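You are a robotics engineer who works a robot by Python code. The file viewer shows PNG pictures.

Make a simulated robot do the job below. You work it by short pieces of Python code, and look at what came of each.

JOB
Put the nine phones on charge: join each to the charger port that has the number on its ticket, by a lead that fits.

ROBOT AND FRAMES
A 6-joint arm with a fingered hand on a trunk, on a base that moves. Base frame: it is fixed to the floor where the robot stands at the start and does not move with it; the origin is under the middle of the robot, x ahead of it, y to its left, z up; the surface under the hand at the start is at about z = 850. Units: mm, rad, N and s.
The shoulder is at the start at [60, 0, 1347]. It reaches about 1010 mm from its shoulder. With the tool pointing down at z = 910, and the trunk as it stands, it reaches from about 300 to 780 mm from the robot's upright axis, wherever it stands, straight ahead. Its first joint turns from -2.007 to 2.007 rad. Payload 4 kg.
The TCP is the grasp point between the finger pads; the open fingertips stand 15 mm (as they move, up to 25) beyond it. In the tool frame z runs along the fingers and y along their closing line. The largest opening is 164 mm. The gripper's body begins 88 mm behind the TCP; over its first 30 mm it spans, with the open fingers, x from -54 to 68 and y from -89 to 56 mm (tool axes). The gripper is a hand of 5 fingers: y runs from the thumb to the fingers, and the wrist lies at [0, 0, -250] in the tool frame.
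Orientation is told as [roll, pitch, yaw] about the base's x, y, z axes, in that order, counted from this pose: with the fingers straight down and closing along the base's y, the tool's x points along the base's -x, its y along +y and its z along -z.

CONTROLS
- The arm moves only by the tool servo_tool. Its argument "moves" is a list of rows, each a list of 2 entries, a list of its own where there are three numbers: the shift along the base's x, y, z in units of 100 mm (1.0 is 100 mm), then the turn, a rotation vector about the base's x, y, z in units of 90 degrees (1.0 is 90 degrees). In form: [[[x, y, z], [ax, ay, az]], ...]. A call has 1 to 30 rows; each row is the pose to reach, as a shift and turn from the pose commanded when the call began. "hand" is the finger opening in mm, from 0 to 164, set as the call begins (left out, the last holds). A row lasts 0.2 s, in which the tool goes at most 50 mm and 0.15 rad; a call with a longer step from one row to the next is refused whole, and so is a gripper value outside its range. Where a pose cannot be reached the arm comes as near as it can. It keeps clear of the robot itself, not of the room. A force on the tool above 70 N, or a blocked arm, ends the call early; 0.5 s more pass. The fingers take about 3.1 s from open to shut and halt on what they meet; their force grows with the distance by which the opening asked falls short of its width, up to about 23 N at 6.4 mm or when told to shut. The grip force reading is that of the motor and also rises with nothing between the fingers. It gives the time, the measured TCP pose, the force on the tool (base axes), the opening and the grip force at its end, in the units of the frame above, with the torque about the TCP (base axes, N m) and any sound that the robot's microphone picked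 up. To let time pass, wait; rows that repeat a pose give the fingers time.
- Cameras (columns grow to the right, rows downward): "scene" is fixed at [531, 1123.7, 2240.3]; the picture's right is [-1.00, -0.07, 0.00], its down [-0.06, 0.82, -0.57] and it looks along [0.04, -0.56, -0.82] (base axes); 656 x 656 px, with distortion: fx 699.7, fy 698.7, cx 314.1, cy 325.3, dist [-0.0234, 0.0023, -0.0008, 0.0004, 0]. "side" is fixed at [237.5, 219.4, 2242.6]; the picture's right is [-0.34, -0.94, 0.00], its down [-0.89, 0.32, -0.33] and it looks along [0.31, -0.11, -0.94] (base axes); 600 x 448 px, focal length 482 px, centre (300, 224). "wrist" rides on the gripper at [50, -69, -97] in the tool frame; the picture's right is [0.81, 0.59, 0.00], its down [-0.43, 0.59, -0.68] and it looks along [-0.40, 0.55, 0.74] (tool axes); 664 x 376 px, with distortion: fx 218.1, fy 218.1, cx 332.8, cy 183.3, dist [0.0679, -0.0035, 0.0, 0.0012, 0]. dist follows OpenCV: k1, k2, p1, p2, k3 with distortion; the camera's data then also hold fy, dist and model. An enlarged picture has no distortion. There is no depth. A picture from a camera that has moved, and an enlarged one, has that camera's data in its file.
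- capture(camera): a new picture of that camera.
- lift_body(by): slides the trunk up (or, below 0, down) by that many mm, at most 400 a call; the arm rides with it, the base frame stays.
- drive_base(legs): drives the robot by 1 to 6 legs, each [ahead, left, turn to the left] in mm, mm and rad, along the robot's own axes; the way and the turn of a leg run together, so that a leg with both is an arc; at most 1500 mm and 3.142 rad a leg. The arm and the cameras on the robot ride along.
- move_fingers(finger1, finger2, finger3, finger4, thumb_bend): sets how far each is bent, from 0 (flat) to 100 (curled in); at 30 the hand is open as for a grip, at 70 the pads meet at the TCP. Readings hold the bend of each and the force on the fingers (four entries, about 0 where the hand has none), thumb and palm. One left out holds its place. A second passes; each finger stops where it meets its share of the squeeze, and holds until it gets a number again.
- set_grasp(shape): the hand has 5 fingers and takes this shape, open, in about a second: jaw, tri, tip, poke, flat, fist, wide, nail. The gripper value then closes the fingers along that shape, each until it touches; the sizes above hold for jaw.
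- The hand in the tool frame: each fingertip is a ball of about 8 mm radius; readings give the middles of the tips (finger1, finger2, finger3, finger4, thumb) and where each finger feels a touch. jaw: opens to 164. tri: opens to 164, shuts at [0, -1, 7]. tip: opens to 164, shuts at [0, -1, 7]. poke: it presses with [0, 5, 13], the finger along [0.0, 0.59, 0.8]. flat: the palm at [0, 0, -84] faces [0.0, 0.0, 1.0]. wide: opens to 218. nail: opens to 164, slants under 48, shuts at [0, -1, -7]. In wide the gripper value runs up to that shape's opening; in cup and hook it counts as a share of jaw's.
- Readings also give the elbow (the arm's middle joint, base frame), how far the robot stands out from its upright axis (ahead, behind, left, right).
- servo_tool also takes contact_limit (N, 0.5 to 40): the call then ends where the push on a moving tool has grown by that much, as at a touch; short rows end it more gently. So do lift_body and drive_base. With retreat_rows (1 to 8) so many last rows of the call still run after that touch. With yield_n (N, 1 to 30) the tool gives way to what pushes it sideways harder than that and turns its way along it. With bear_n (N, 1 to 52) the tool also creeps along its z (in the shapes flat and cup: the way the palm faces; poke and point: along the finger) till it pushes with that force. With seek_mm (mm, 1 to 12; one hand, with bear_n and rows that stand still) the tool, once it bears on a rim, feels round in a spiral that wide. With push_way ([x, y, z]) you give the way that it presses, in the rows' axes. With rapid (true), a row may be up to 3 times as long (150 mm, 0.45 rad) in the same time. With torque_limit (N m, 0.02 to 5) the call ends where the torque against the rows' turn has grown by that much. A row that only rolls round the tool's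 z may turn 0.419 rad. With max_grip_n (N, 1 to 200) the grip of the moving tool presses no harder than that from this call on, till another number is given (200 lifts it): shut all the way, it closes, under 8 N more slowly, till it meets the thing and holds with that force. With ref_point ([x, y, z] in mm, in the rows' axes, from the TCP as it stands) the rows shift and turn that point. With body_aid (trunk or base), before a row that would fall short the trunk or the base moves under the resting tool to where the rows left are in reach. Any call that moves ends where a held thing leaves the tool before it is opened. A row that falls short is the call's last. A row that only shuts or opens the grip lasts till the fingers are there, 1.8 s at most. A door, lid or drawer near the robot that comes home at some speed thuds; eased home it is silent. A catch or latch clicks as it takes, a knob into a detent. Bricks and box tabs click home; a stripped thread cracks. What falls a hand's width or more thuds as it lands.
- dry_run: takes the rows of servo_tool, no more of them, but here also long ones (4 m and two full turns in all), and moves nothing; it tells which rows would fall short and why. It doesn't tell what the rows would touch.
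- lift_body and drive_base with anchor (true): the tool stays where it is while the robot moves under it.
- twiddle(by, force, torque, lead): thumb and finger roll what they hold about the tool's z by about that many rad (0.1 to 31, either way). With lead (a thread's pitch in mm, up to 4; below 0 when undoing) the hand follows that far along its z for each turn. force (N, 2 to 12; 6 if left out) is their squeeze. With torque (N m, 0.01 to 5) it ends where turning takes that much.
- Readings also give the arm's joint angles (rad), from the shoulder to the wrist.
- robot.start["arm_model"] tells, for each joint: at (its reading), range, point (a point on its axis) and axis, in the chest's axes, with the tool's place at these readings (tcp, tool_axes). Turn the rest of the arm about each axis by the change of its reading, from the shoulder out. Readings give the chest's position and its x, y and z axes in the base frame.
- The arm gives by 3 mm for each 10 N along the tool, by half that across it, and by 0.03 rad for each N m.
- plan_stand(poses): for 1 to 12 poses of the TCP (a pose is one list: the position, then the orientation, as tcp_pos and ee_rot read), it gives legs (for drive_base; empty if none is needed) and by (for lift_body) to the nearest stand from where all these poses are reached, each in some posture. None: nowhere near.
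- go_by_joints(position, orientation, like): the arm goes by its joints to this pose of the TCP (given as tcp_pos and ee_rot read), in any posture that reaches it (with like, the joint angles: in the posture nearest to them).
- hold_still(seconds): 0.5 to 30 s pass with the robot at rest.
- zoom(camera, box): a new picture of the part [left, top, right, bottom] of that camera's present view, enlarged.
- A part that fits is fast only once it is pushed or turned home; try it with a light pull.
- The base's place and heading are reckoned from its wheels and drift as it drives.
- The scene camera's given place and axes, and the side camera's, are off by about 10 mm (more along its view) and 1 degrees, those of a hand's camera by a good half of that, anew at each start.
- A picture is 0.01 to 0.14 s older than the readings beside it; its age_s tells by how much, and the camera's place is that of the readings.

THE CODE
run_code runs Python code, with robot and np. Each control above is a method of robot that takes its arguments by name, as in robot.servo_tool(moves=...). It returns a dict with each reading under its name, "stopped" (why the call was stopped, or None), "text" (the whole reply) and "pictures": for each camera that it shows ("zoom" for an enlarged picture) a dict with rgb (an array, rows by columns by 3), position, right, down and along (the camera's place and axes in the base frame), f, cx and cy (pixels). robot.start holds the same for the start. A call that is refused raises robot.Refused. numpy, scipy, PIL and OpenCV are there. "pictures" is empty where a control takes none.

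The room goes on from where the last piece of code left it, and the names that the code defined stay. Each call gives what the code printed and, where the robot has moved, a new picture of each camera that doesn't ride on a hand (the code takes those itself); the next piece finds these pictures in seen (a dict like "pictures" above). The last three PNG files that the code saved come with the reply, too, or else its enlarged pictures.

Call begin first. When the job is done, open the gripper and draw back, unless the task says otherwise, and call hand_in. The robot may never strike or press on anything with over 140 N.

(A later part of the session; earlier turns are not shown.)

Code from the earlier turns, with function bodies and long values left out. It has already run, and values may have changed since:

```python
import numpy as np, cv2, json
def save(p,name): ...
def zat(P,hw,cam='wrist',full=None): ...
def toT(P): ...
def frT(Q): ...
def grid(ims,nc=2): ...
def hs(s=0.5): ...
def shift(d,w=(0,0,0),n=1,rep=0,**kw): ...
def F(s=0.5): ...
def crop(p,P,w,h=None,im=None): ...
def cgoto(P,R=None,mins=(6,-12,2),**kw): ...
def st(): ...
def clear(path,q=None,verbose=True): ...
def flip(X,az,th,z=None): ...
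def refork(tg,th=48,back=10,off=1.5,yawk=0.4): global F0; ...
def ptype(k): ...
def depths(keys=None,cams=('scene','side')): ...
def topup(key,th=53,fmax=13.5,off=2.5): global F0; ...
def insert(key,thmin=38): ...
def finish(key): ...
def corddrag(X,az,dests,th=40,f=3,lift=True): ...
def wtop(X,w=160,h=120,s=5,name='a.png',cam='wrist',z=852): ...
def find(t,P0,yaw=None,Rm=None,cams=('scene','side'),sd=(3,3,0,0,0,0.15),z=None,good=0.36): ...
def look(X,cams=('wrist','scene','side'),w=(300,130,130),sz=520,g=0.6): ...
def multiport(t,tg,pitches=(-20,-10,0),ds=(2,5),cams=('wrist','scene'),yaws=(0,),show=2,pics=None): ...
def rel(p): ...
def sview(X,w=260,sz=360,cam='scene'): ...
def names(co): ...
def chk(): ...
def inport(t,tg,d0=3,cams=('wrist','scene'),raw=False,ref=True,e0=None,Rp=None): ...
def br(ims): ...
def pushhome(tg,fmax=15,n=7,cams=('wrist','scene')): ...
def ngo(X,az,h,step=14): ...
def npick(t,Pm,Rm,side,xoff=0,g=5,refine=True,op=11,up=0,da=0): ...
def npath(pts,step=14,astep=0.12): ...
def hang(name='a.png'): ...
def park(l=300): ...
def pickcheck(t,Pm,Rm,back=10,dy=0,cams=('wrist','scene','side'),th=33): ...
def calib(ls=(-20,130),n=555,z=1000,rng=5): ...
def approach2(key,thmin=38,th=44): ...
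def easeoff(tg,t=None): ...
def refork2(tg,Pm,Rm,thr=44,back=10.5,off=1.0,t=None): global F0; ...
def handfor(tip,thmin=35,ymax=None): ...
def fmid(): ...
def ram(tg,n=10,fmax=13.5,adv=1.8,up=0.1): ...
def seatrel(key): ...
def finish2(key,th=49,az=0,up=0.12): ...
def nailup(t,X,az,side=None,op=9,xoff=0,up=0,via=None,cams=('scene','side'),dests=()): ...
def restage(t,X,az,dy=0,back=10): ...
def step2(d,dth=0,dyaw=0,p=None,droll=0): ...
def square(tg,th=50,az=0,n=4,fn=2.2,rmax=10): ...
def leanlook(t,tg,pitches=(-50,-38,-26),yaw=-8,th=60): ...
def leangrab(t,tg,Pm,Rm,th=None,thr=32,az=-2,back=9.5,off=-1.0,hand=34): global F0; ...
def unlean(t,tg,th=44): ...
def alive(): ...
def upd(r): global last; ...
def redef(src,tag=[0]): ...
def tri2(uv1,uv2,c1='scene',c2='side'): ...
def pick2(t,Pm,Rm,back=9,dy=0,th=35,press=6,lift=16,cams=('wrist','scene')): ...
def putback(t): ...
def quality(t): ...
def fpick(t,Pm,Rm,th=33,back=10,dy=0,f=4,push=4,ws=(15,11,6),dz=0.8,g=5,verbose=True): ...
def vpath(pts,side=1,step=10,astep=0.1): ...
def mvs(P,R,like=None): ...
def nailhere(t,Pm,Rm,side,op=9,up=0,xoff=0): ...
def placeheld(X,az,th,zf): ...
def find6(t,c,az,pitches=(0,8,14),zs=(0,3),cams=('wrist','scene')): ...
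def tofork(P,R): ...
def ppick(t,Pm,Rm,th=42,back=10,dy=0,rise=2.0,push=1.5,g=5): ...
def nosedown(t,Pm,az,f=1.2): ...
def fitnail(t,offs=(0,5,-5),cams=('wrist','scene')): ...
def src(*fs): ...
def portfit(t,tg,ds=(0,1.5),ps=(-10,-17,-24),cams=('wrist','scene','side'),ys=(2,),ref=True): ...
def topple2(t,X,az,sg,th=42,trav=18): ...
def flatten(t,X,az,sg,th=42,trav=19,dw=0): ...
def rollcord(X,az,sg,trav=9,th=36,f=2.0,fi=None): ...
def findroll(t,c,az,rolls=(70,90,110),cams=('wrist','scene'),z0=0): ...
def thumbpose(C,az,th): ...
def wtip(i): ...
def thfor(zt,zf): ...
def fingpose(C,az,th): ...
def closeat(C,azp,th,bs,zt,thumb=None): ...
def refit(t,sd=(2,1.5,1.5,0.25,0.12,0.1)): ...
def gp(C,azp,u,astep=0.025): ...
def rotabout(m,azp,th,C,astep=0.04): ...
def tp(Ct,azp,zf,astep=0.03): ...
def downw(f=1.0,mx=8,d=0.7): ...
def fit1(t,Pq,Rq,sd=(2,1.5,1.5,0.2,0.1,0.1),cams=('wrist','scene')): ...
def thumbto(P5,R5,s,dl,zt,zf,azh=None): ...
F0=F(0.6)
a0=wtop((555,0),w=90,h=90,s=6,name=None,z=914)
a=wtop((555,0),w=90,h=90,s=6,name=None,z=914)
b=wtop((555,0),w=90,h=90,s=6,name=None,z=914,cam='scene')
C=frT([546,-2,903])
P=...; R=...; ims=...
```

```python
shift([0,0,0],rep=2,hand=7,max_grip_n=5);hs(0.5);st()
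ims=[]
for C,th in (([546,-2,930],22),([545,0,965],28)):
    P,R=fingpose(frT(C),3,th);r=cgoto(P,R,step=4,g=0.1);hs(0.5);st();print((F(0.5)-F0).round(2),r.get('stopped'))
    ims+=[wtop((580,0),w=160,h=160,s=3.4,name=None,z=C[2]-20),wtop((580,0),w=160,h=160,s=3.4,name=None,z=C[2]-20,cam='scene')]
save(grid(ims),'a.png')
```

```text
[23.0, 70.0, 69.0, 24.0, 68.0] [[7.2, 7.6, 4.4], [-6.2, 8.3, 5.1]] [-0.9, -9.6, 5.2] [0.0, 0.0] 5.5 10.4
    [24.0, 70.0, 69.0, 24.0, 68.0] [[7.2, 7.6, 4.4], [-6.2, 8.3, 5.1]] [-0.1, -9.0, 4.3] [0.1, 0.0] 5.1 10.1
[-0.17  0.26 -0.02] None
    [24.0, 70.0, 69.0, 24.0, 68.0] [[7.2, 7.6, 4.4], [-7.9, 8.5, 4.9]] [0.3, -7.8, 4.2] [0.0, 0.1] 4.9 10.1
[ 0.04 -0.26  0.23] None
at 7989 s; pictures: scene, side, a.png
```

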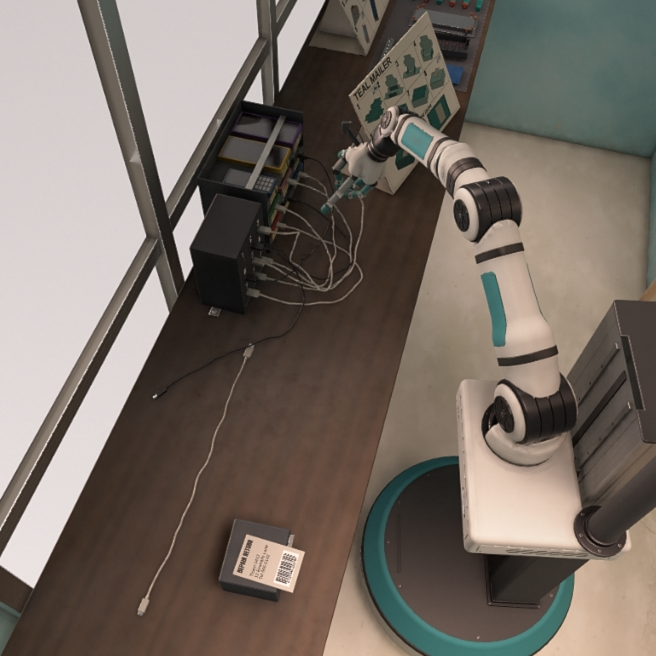

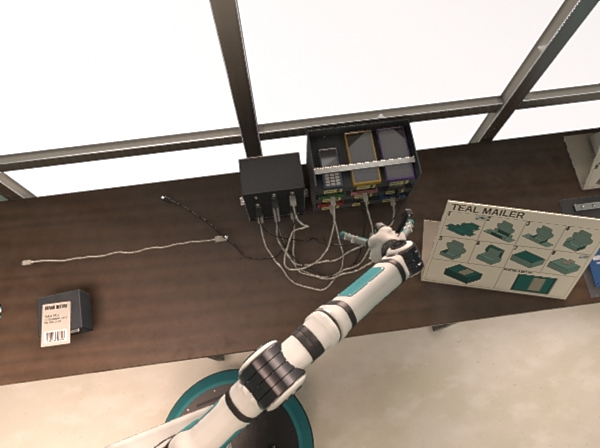

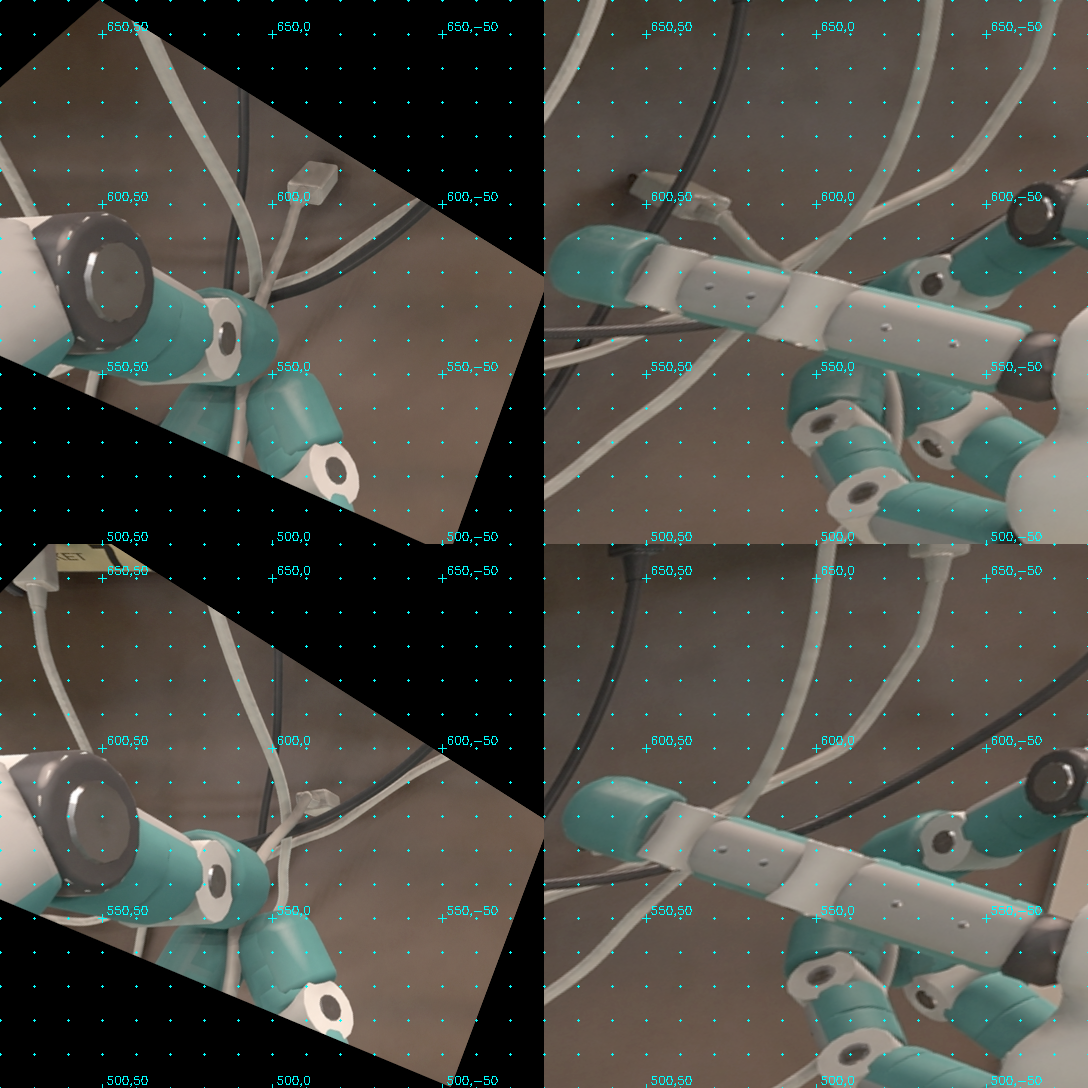

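```python
ims=[]
for C,az,th in (([540,5,1005],5,32),([470,70,1000],10,32)):
    P,R=fingpose(frT(C),az,th);r=cgoto(P,R,step=6,g=0.1);hs(0.5);st();print((F(0.5)-F0).round(2),r.get('stopped'))
    ims+=look(frT(C)+[10,0,-35],cams=('wrist','scene'),w=(420,260),sz=520)
save(grid(ims),'a.png')
wtop((500,130),w=400,h=300,s=2.6,name='b.png',cam='scene',z=855);
```

```text
STOP stopped in row 8: the held thing left the tool; the commanded pose is now the measured one
    [3.0, 67.0, 67.0, 0.0, 68.0] [[7.9, 10.0, 7.7], [-7.6, 10.3, 7.0]] [0.3, -12.4, 6.0] [0.0, 0.0] 0.2 7.0
[ 0.07  0.29 -0.04] stopped in row 8: the held thing left the tool; the commanded pose is now the measured one
    [4.0, 68.0, 68.0, 0.0, 68.0] [[6.5, 9.1, 7.3], [-6.5, 9.3, 7.3]] [0.3, -12.4, 6.0] [0.0, 0.1] 0.1 7.3
[-0.43 -0.19 -0.5 ] None
at 7997 s; pictures: scene, side, a.png, b.png
```

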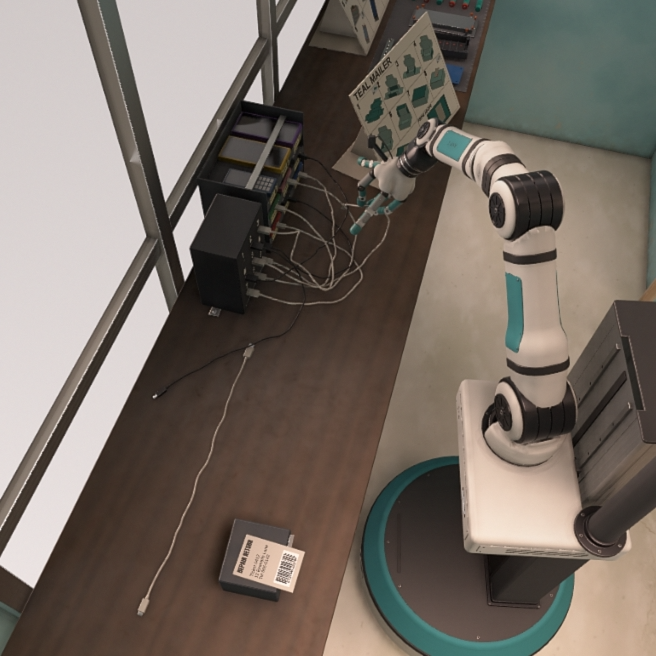

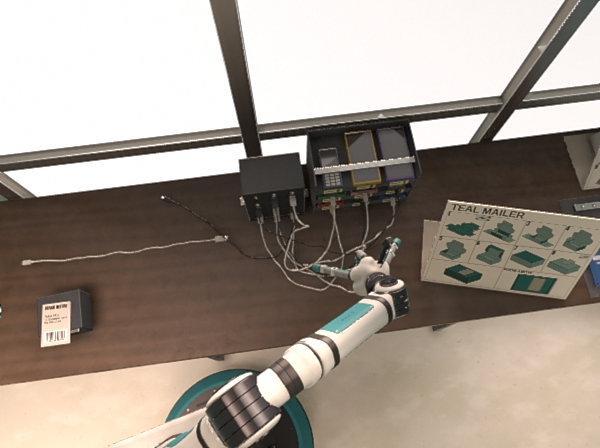

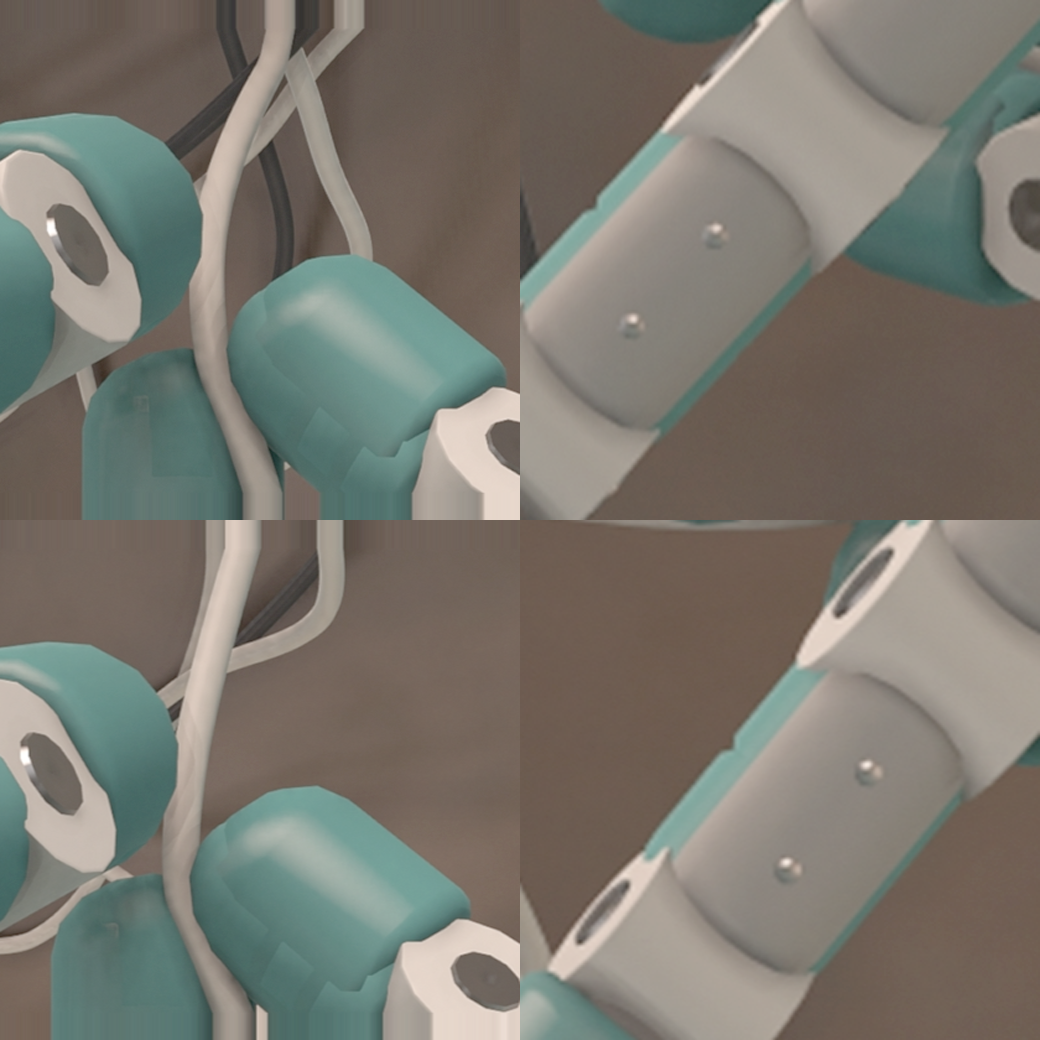

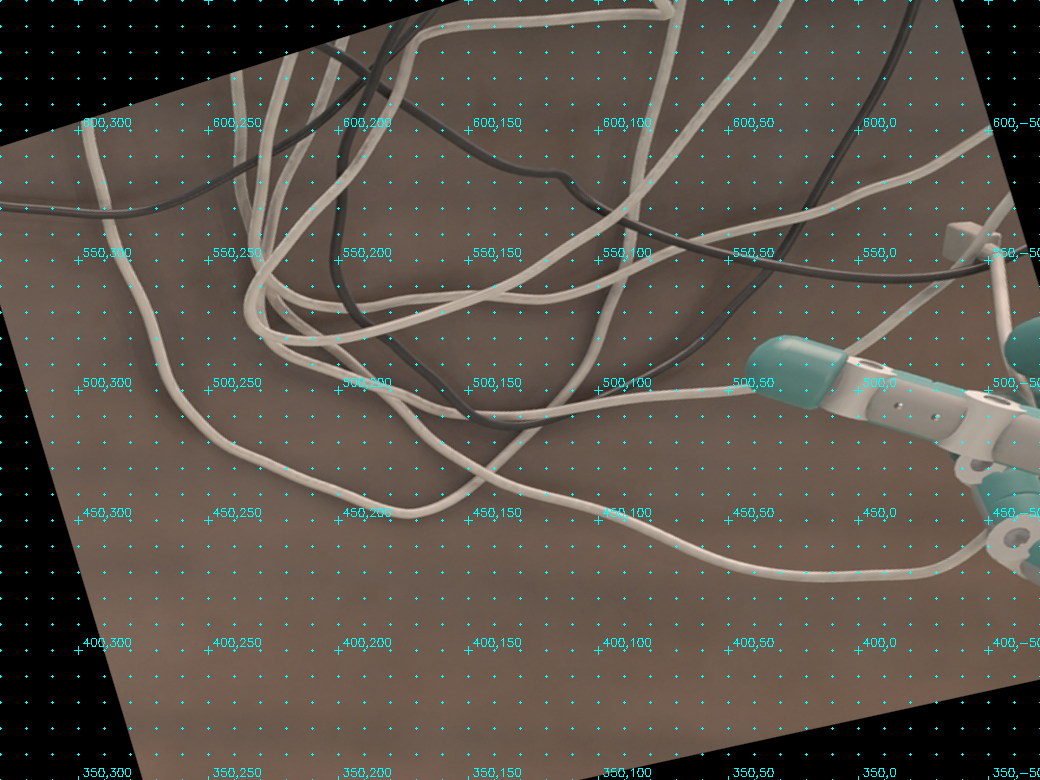

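```python
print((F(1.5)-F0).round(2))
X=frT([545,30,940])
ims=look(X,cams=('wrist','scene','side'),w=(420,300,300),sz=600)
c=robot.capture(camera='wrist')['pictures']['wrist']['rgb']
save(grid(ims),'a.png');save(cv2.resize((255*(c/255.)**0.7).astype(np.uint8),None,fx=1.8,fy=1.8,interpolation=cv2.INTER_CUBIC),'b.png')
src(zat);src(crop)
```

```text
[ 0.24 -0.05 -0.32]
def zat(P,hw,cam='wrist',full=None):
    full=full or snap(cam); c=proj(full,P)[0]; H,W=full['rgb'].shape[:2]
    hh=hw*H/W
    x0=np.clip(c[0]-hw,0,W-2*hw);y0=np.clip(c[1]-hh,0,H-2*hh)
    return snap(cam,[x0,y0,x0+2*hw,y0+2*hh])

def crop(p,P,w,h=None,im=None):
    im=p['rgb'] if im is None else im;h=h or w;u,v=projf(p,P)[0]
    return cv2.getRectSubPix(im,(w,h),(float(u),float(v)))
at 7998 s; pictures: scene, side, a.png, b.png
```

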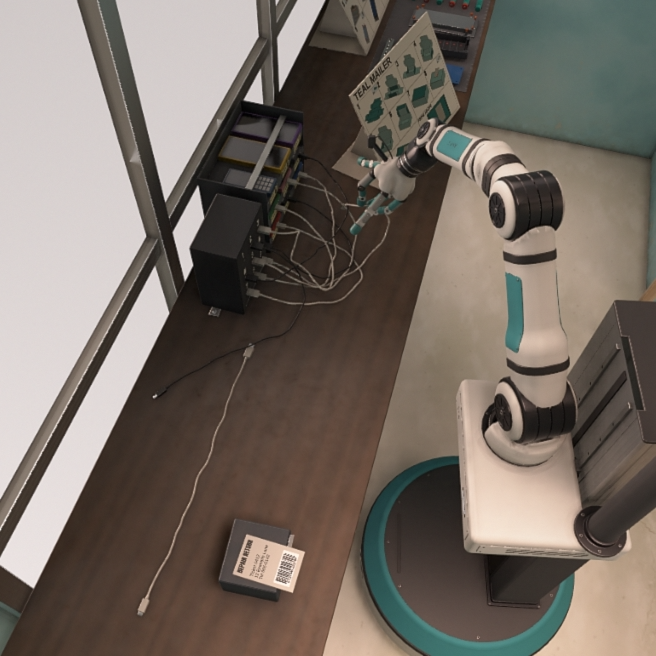

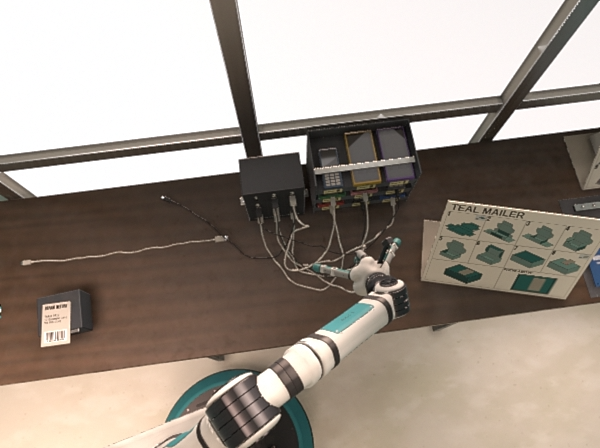

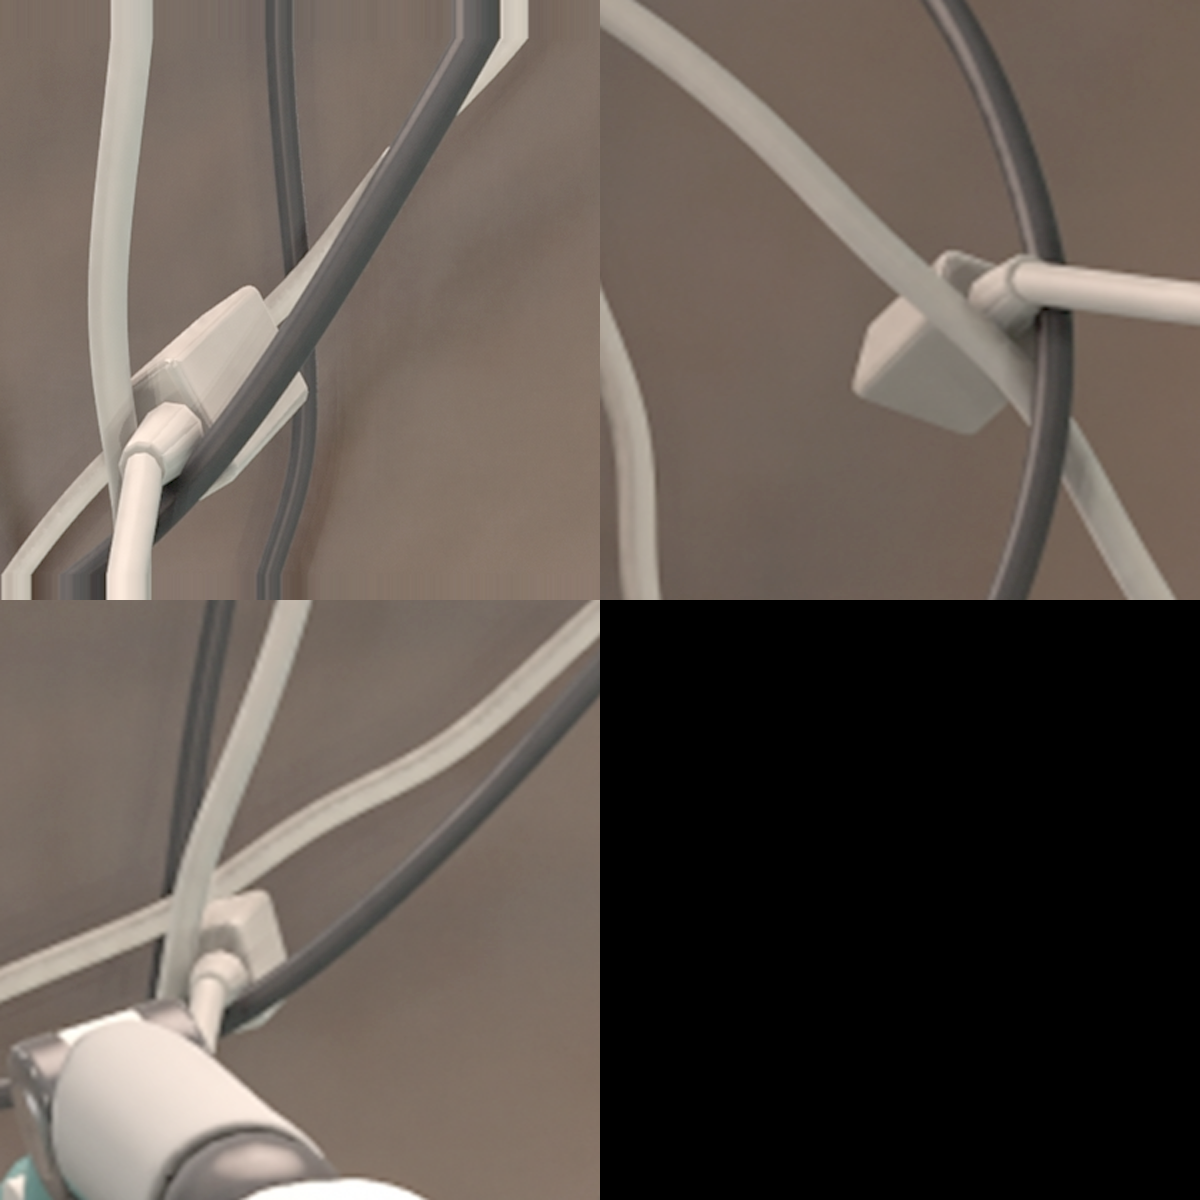

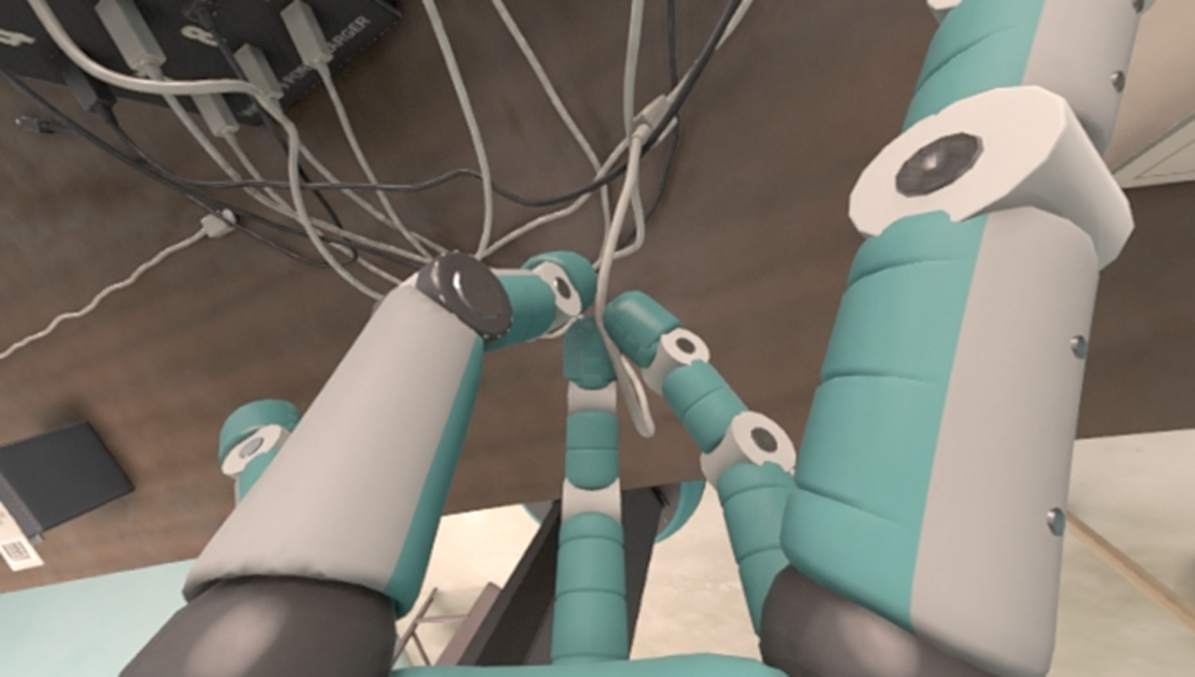

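```python
ims=[]
for C,az,th in (([515,30,978],8,32),([560,-12,975],3,32)):
    P,R=fingpose(frT(C),az,th);r=cgoto(P,R,step=5,g=0.1);hs(0.8);st();print((F(0.5)-F0).round(2),r.get('stopped'))
    ims+=look(frT(C)+[45,0,-55],cams=('wrist','scene'),w=(370,400),sz=520)
save(grid(ims),'a.png')
c=robot.capture(camera='wrist')['pictures']['wrist']['rgb']
save(cv2.resize((255*(c/255.)**0.7).astype(np.uint8),None,fx=1.8,fy=1.8,interpolation=cv2.INTER_CUBIC),'b.png')
```

```text
[4.0, 68.0, 69.0, 0.0, 68.0] [[6.3, 9.3, 7.1], [-5.9, 8.5, 5.4]] [-0.4, -11.0, 5.9] [0.1, 0.0] 0.1 7.5
[-0.26 -0.01  0.  ] None
    [4.0, 68.0, 68.0, 0.0, 68.0] [[6.0, 8.6, 6.3], [-7.1, 10.8, 6.4]] [-0.4, -11.0, 5.9] [0.0, 0.1] 0.0 7.5
[ 0.22  0.1  -0.01] None
at 8008 s; pictures: scene, side, a.png, b.png
```

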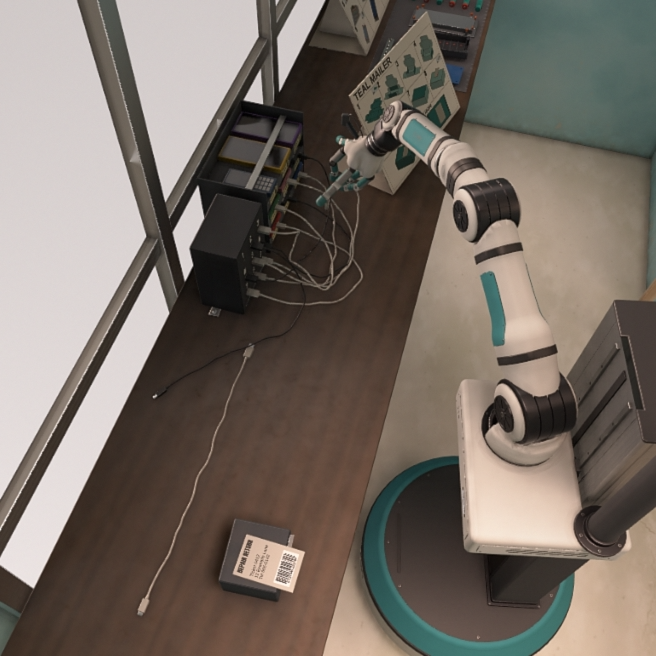

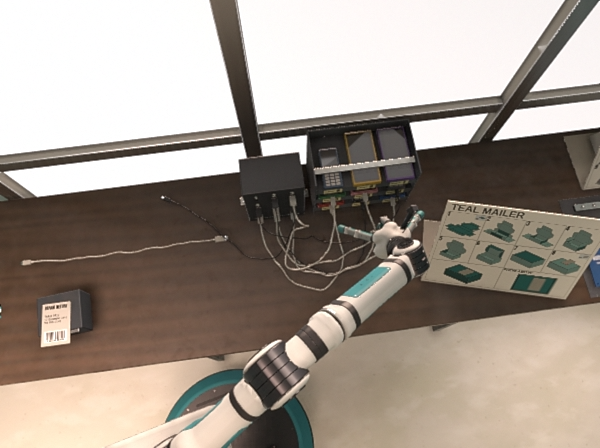

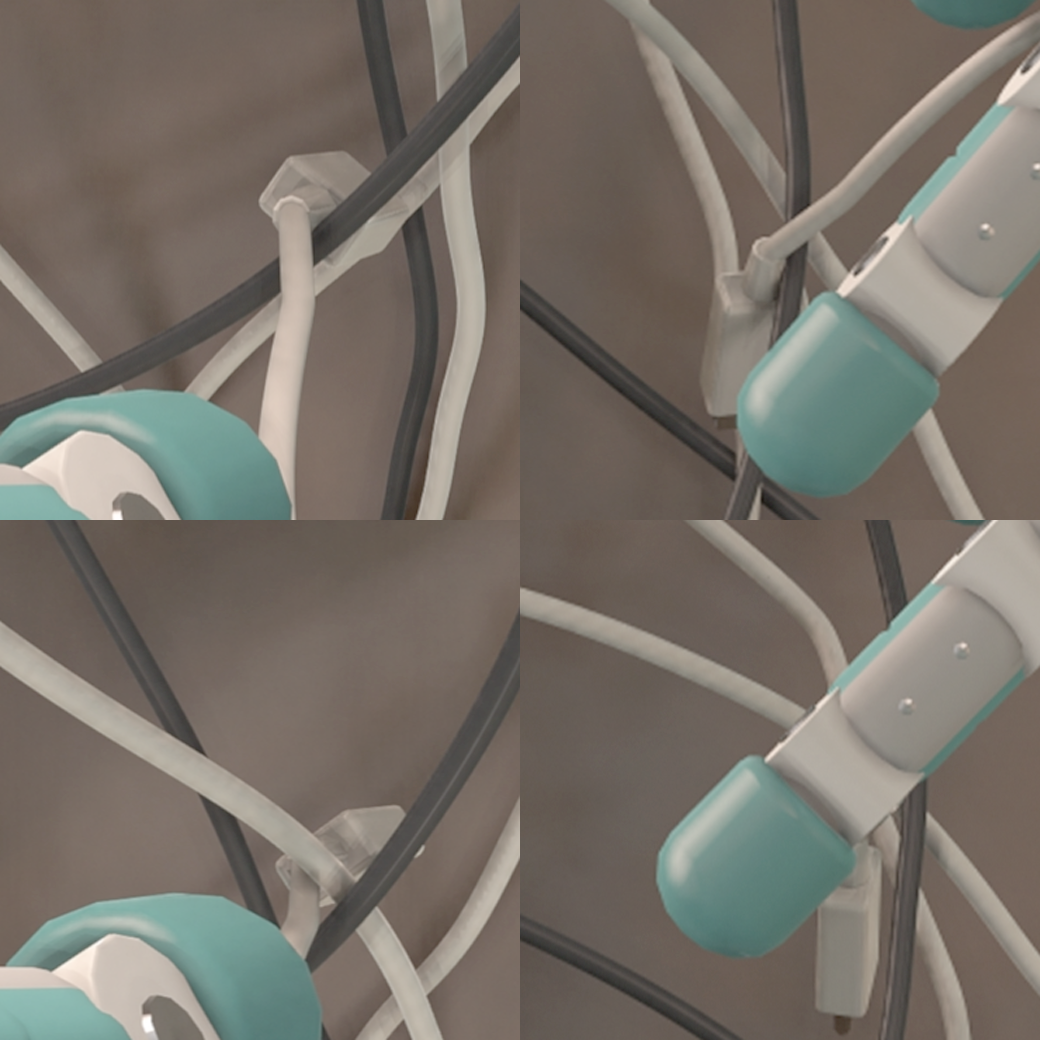

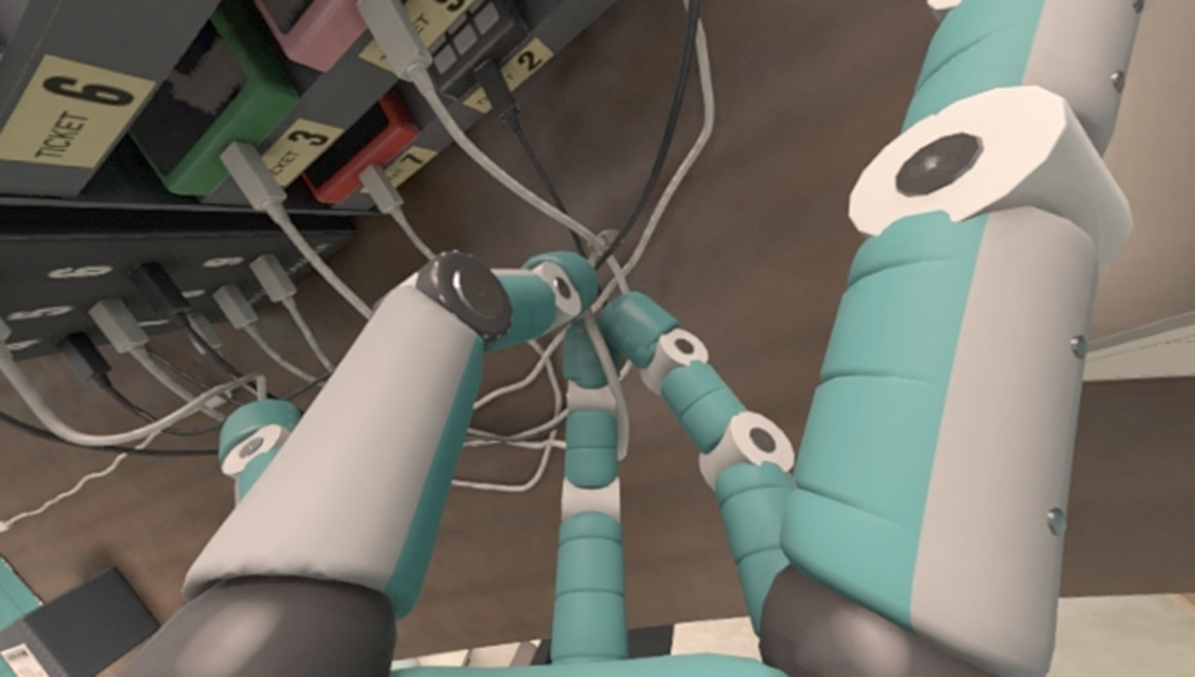

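```python
ims=[]
for C,az,th in (([560,42,985],3,32),([555,48,1040],5,32)):
    P,R=fingpose(frT(C),az,th);r=cgoto(P,R,step=5,g=0.1);hs(0.8);st();print((F(0.5)-F0).round(2),r.get('stopped'))
    c=robot.capture(camera='wrist')['pictures']['wrist']['rgb'][:260,170:500]
    ims+=[cv2.resize((255*(c/255.)**0.7).astype(np.uint8),(660,520),interpolation=cv2.INTER_CUBIC),cv2.resize(look(frT(C)+[30,0,-55],cams=('scene',),w=(500,),sz=520)[0],(660,520))]
save(grid(ims),'a.png')
```

```text
[4.0, 68.0, 68.0, 0.0, 68.0] [[6.4, 9.7, 6.9], [-7.0, 8.6, 6.7]] [-0.4, -11.0, 5.9] [0.1, 0.0] 0.1 7.3
[-0.09  0.15  0.26] None
    [4.0, 68.0, 68.0, 0.0, 68.0] [[6.1, 8.7, 6.9], [-6.4, 10.2, 5.6]] [-0.4, -11.0, 5.9] [0.0, 0.1] 0.1 8.0
[0.24 0.4  0.26] None
at 8017 s; pictures: scene, side, a.png
```

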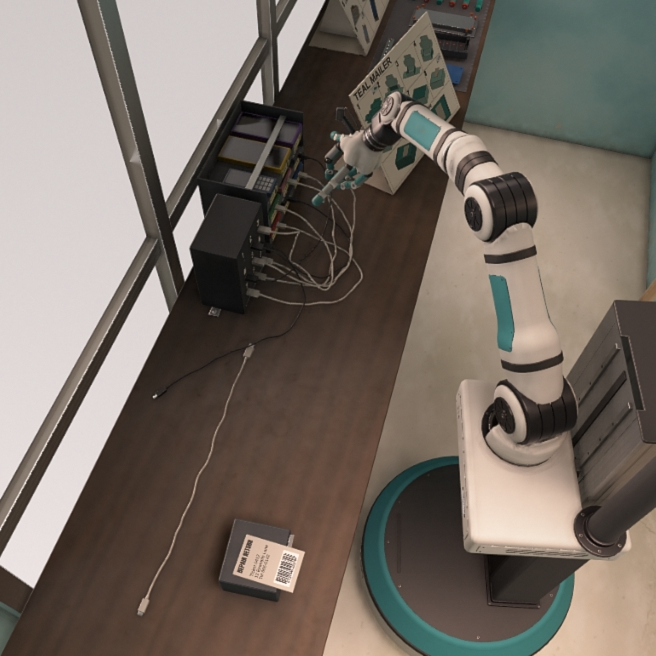

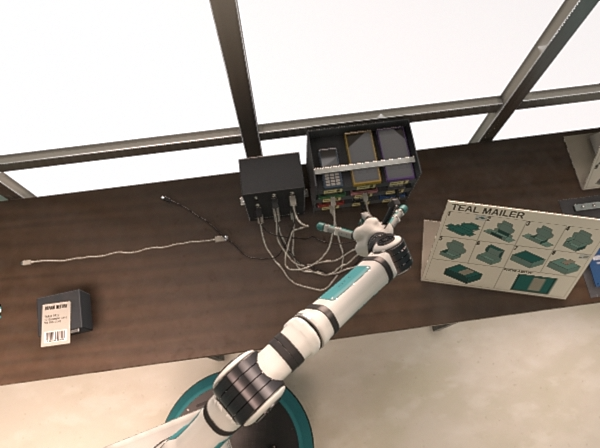

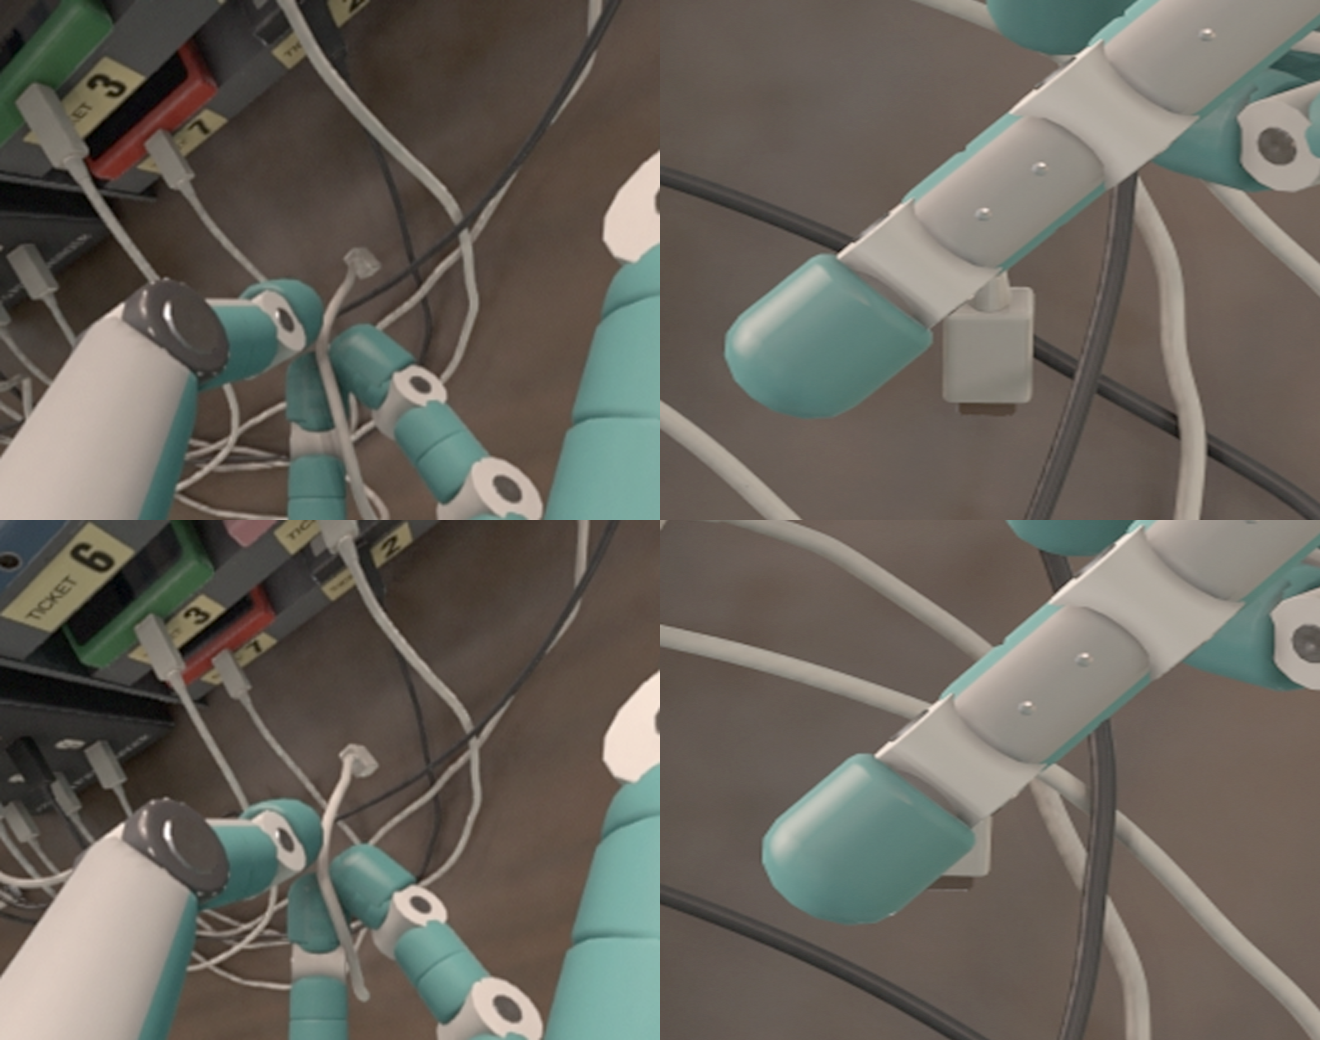

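```python
ims=[]
for C,az,th in (([500,110,1050],8,32),([440,160,1030],10,32),([430,163,985],10,32)):
    P,R=fingpose(frT(C),az,th);r=cgoto(P,R,step=6,g=0.1);hs(0.8);print((F(0.5)-F0).round(2),r.get('stopped'))
c=robot.capture(camera='wrist')['pictures']['wrist']['rgb'][:260,170:500]
ims+=[cv2.resize((255*(c/255.)**0.7).astype(np.uint8),(660,520),interpolation=cv2.INTER_CUBIC),cv2.resize(look(frT(C)+[30,0,-75],cams=('scene',),w=(500,),sz=520)[0],(660,520))]
save(grid(ims),'a.png')
wtop((470,160),w=400,h=300,s=2.6,name='b.png',cam='scene',z=855);
```

```text
[-0.35 -0.24 -0.02] None
[-0.05  0.09  0.43] None
[-0.08  0.21  0.29] None
at 8030 s; pictures: scene, side, a.png, b.png
```

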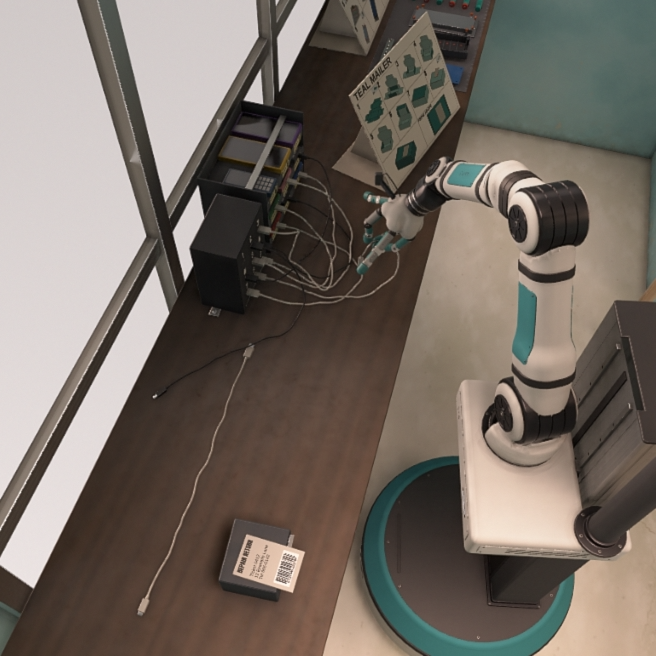

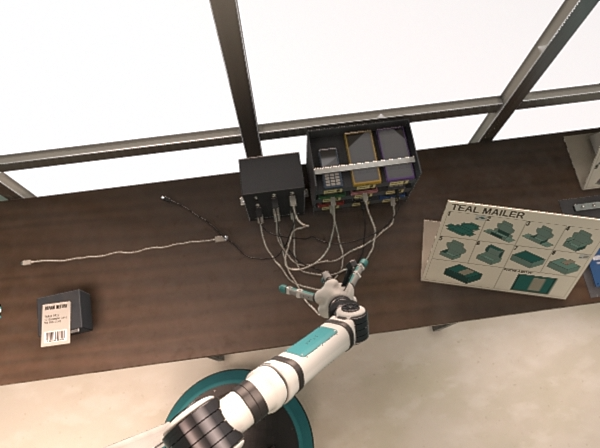

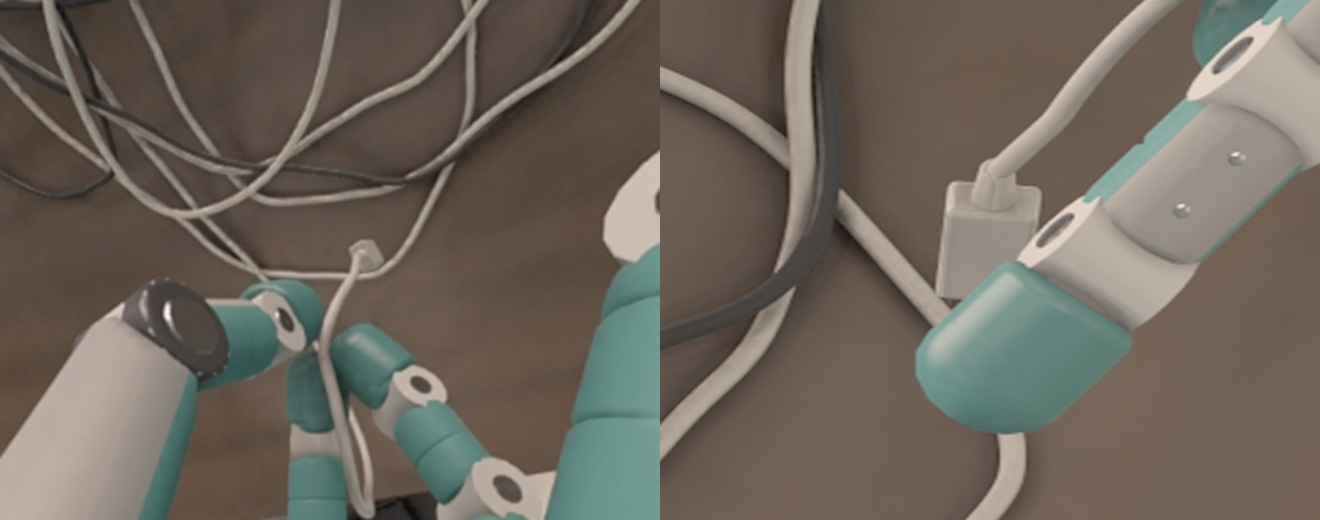

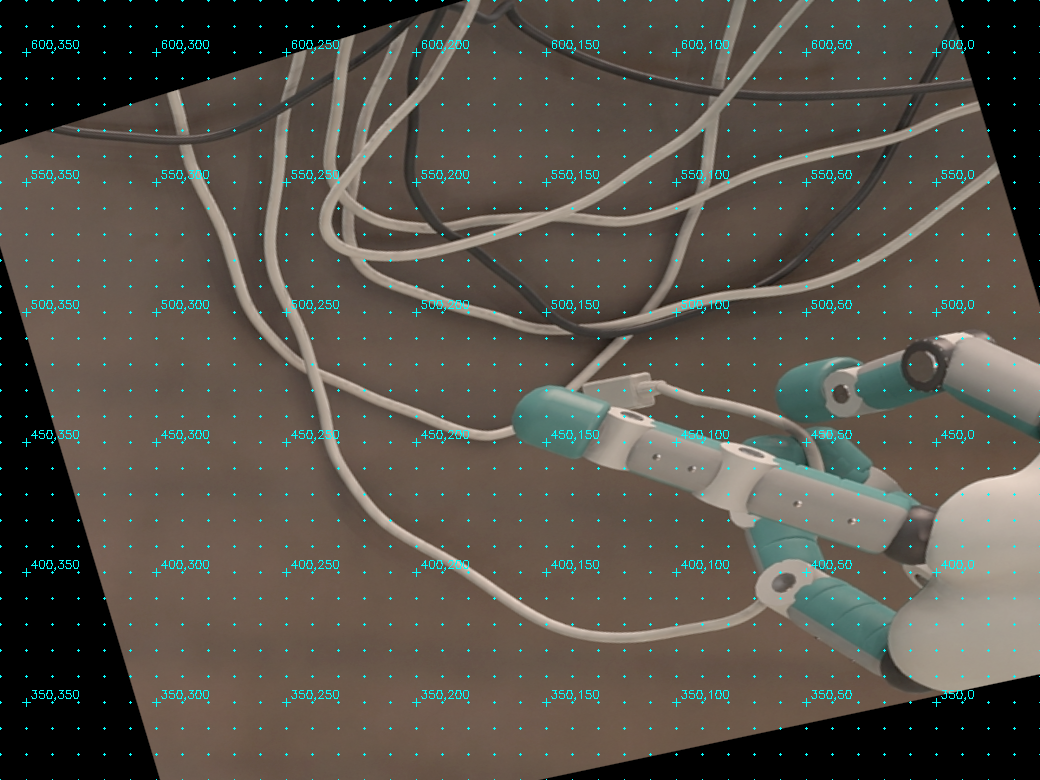

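```python
ims=[]
for C,az,th in (([450,172,985],10,32),([450,172,950],10,32),([425,167,935],10,30),([400,162,905],10,27)):
    P,R=fingpose(frT(C),az,th);r=cgoto(P,R,step=4,g=0.1);hs(0.6);print((F(0.5)-F0).round(2),r.get('stopped'))
    if C[2]<960: ims+=[wtop((465,170),w=100,h=100,s=4,name=None,z=856),wtop((465,170),w=100,h=100,s=4,name=None,z=856,cam='scene')]
save(np.vstack([np.hstack(ims[0::2]),np.hstack(ims[1::2])]),'a.png')
```

```text
[-0.39  0.01  0.21] None
[-0.28  0.13  0.38] None
[-0.1   0.33  0.3 ] None
[-0.33 -0.17 -0.06] None
at 8043 s; pictures: scene, side, a.png
```

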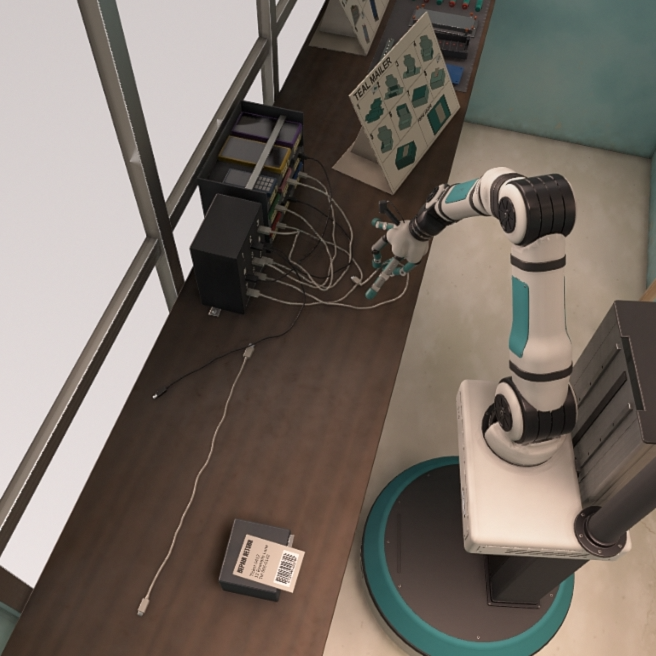

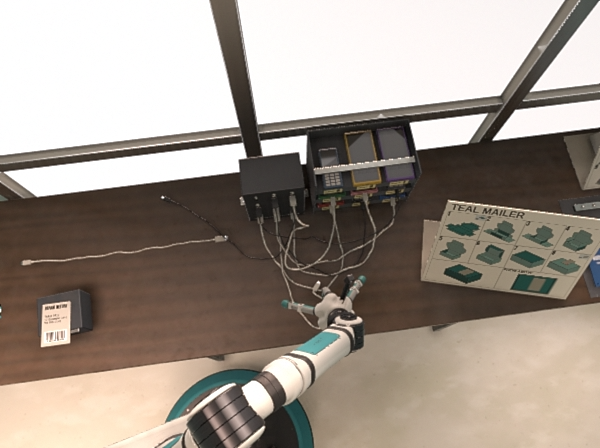

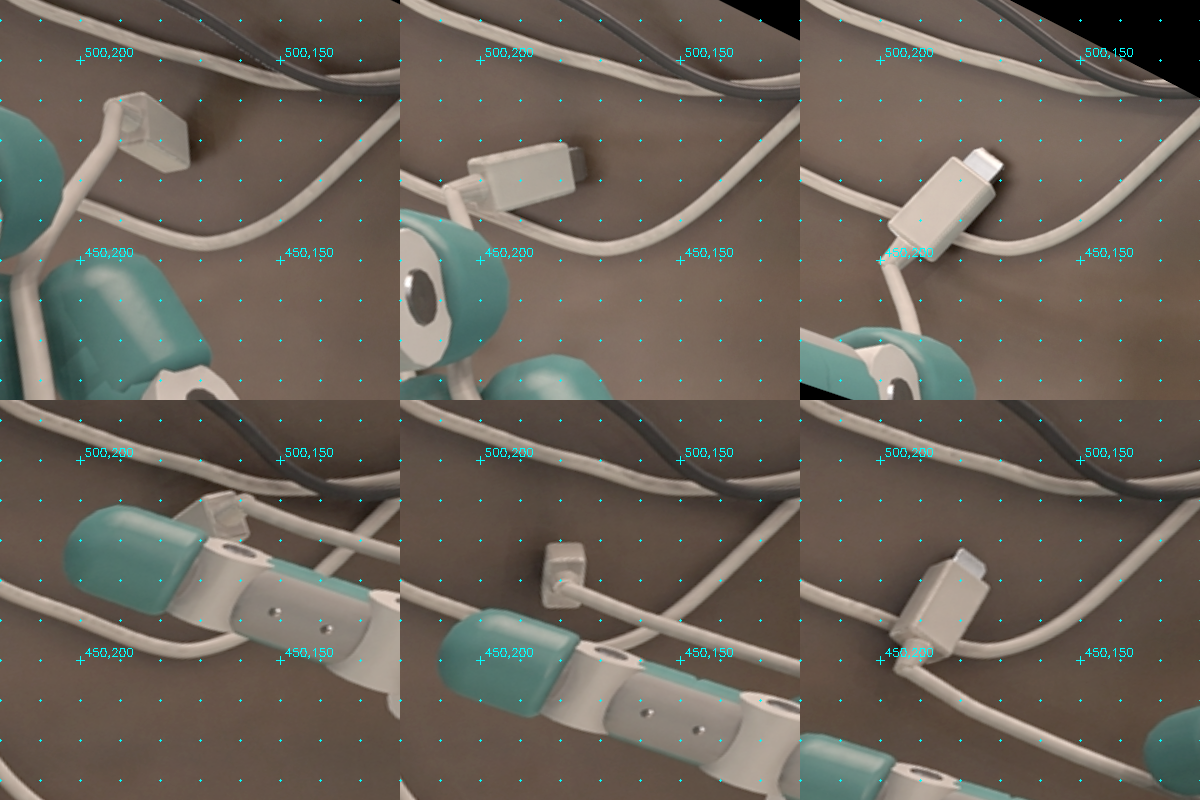

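```python
ims=[]
for C,az,th in (([392,152,880],10,26),([384,144,874],10,26)):
    P,R=fingpose(frT(C),az,th);r=cgoto(P,R,step=3,g=0.1);hs(0.6);print((F(0.5)-F0).round(2),r.get('stopped'))
    ims+=[wtop((450,170),w=100,h=100,s=5,name=None,z=856),wtop((450,170),w=100,h=100,s=5,name=None,z=856,cam='scene')]
save(grid(ims),'a.png')
```

```text
[-0.02 -0.03 -0.14] None
[0.   0.34 0.4 ] None
at 8050 s; pictures: scene, side, a.png
```

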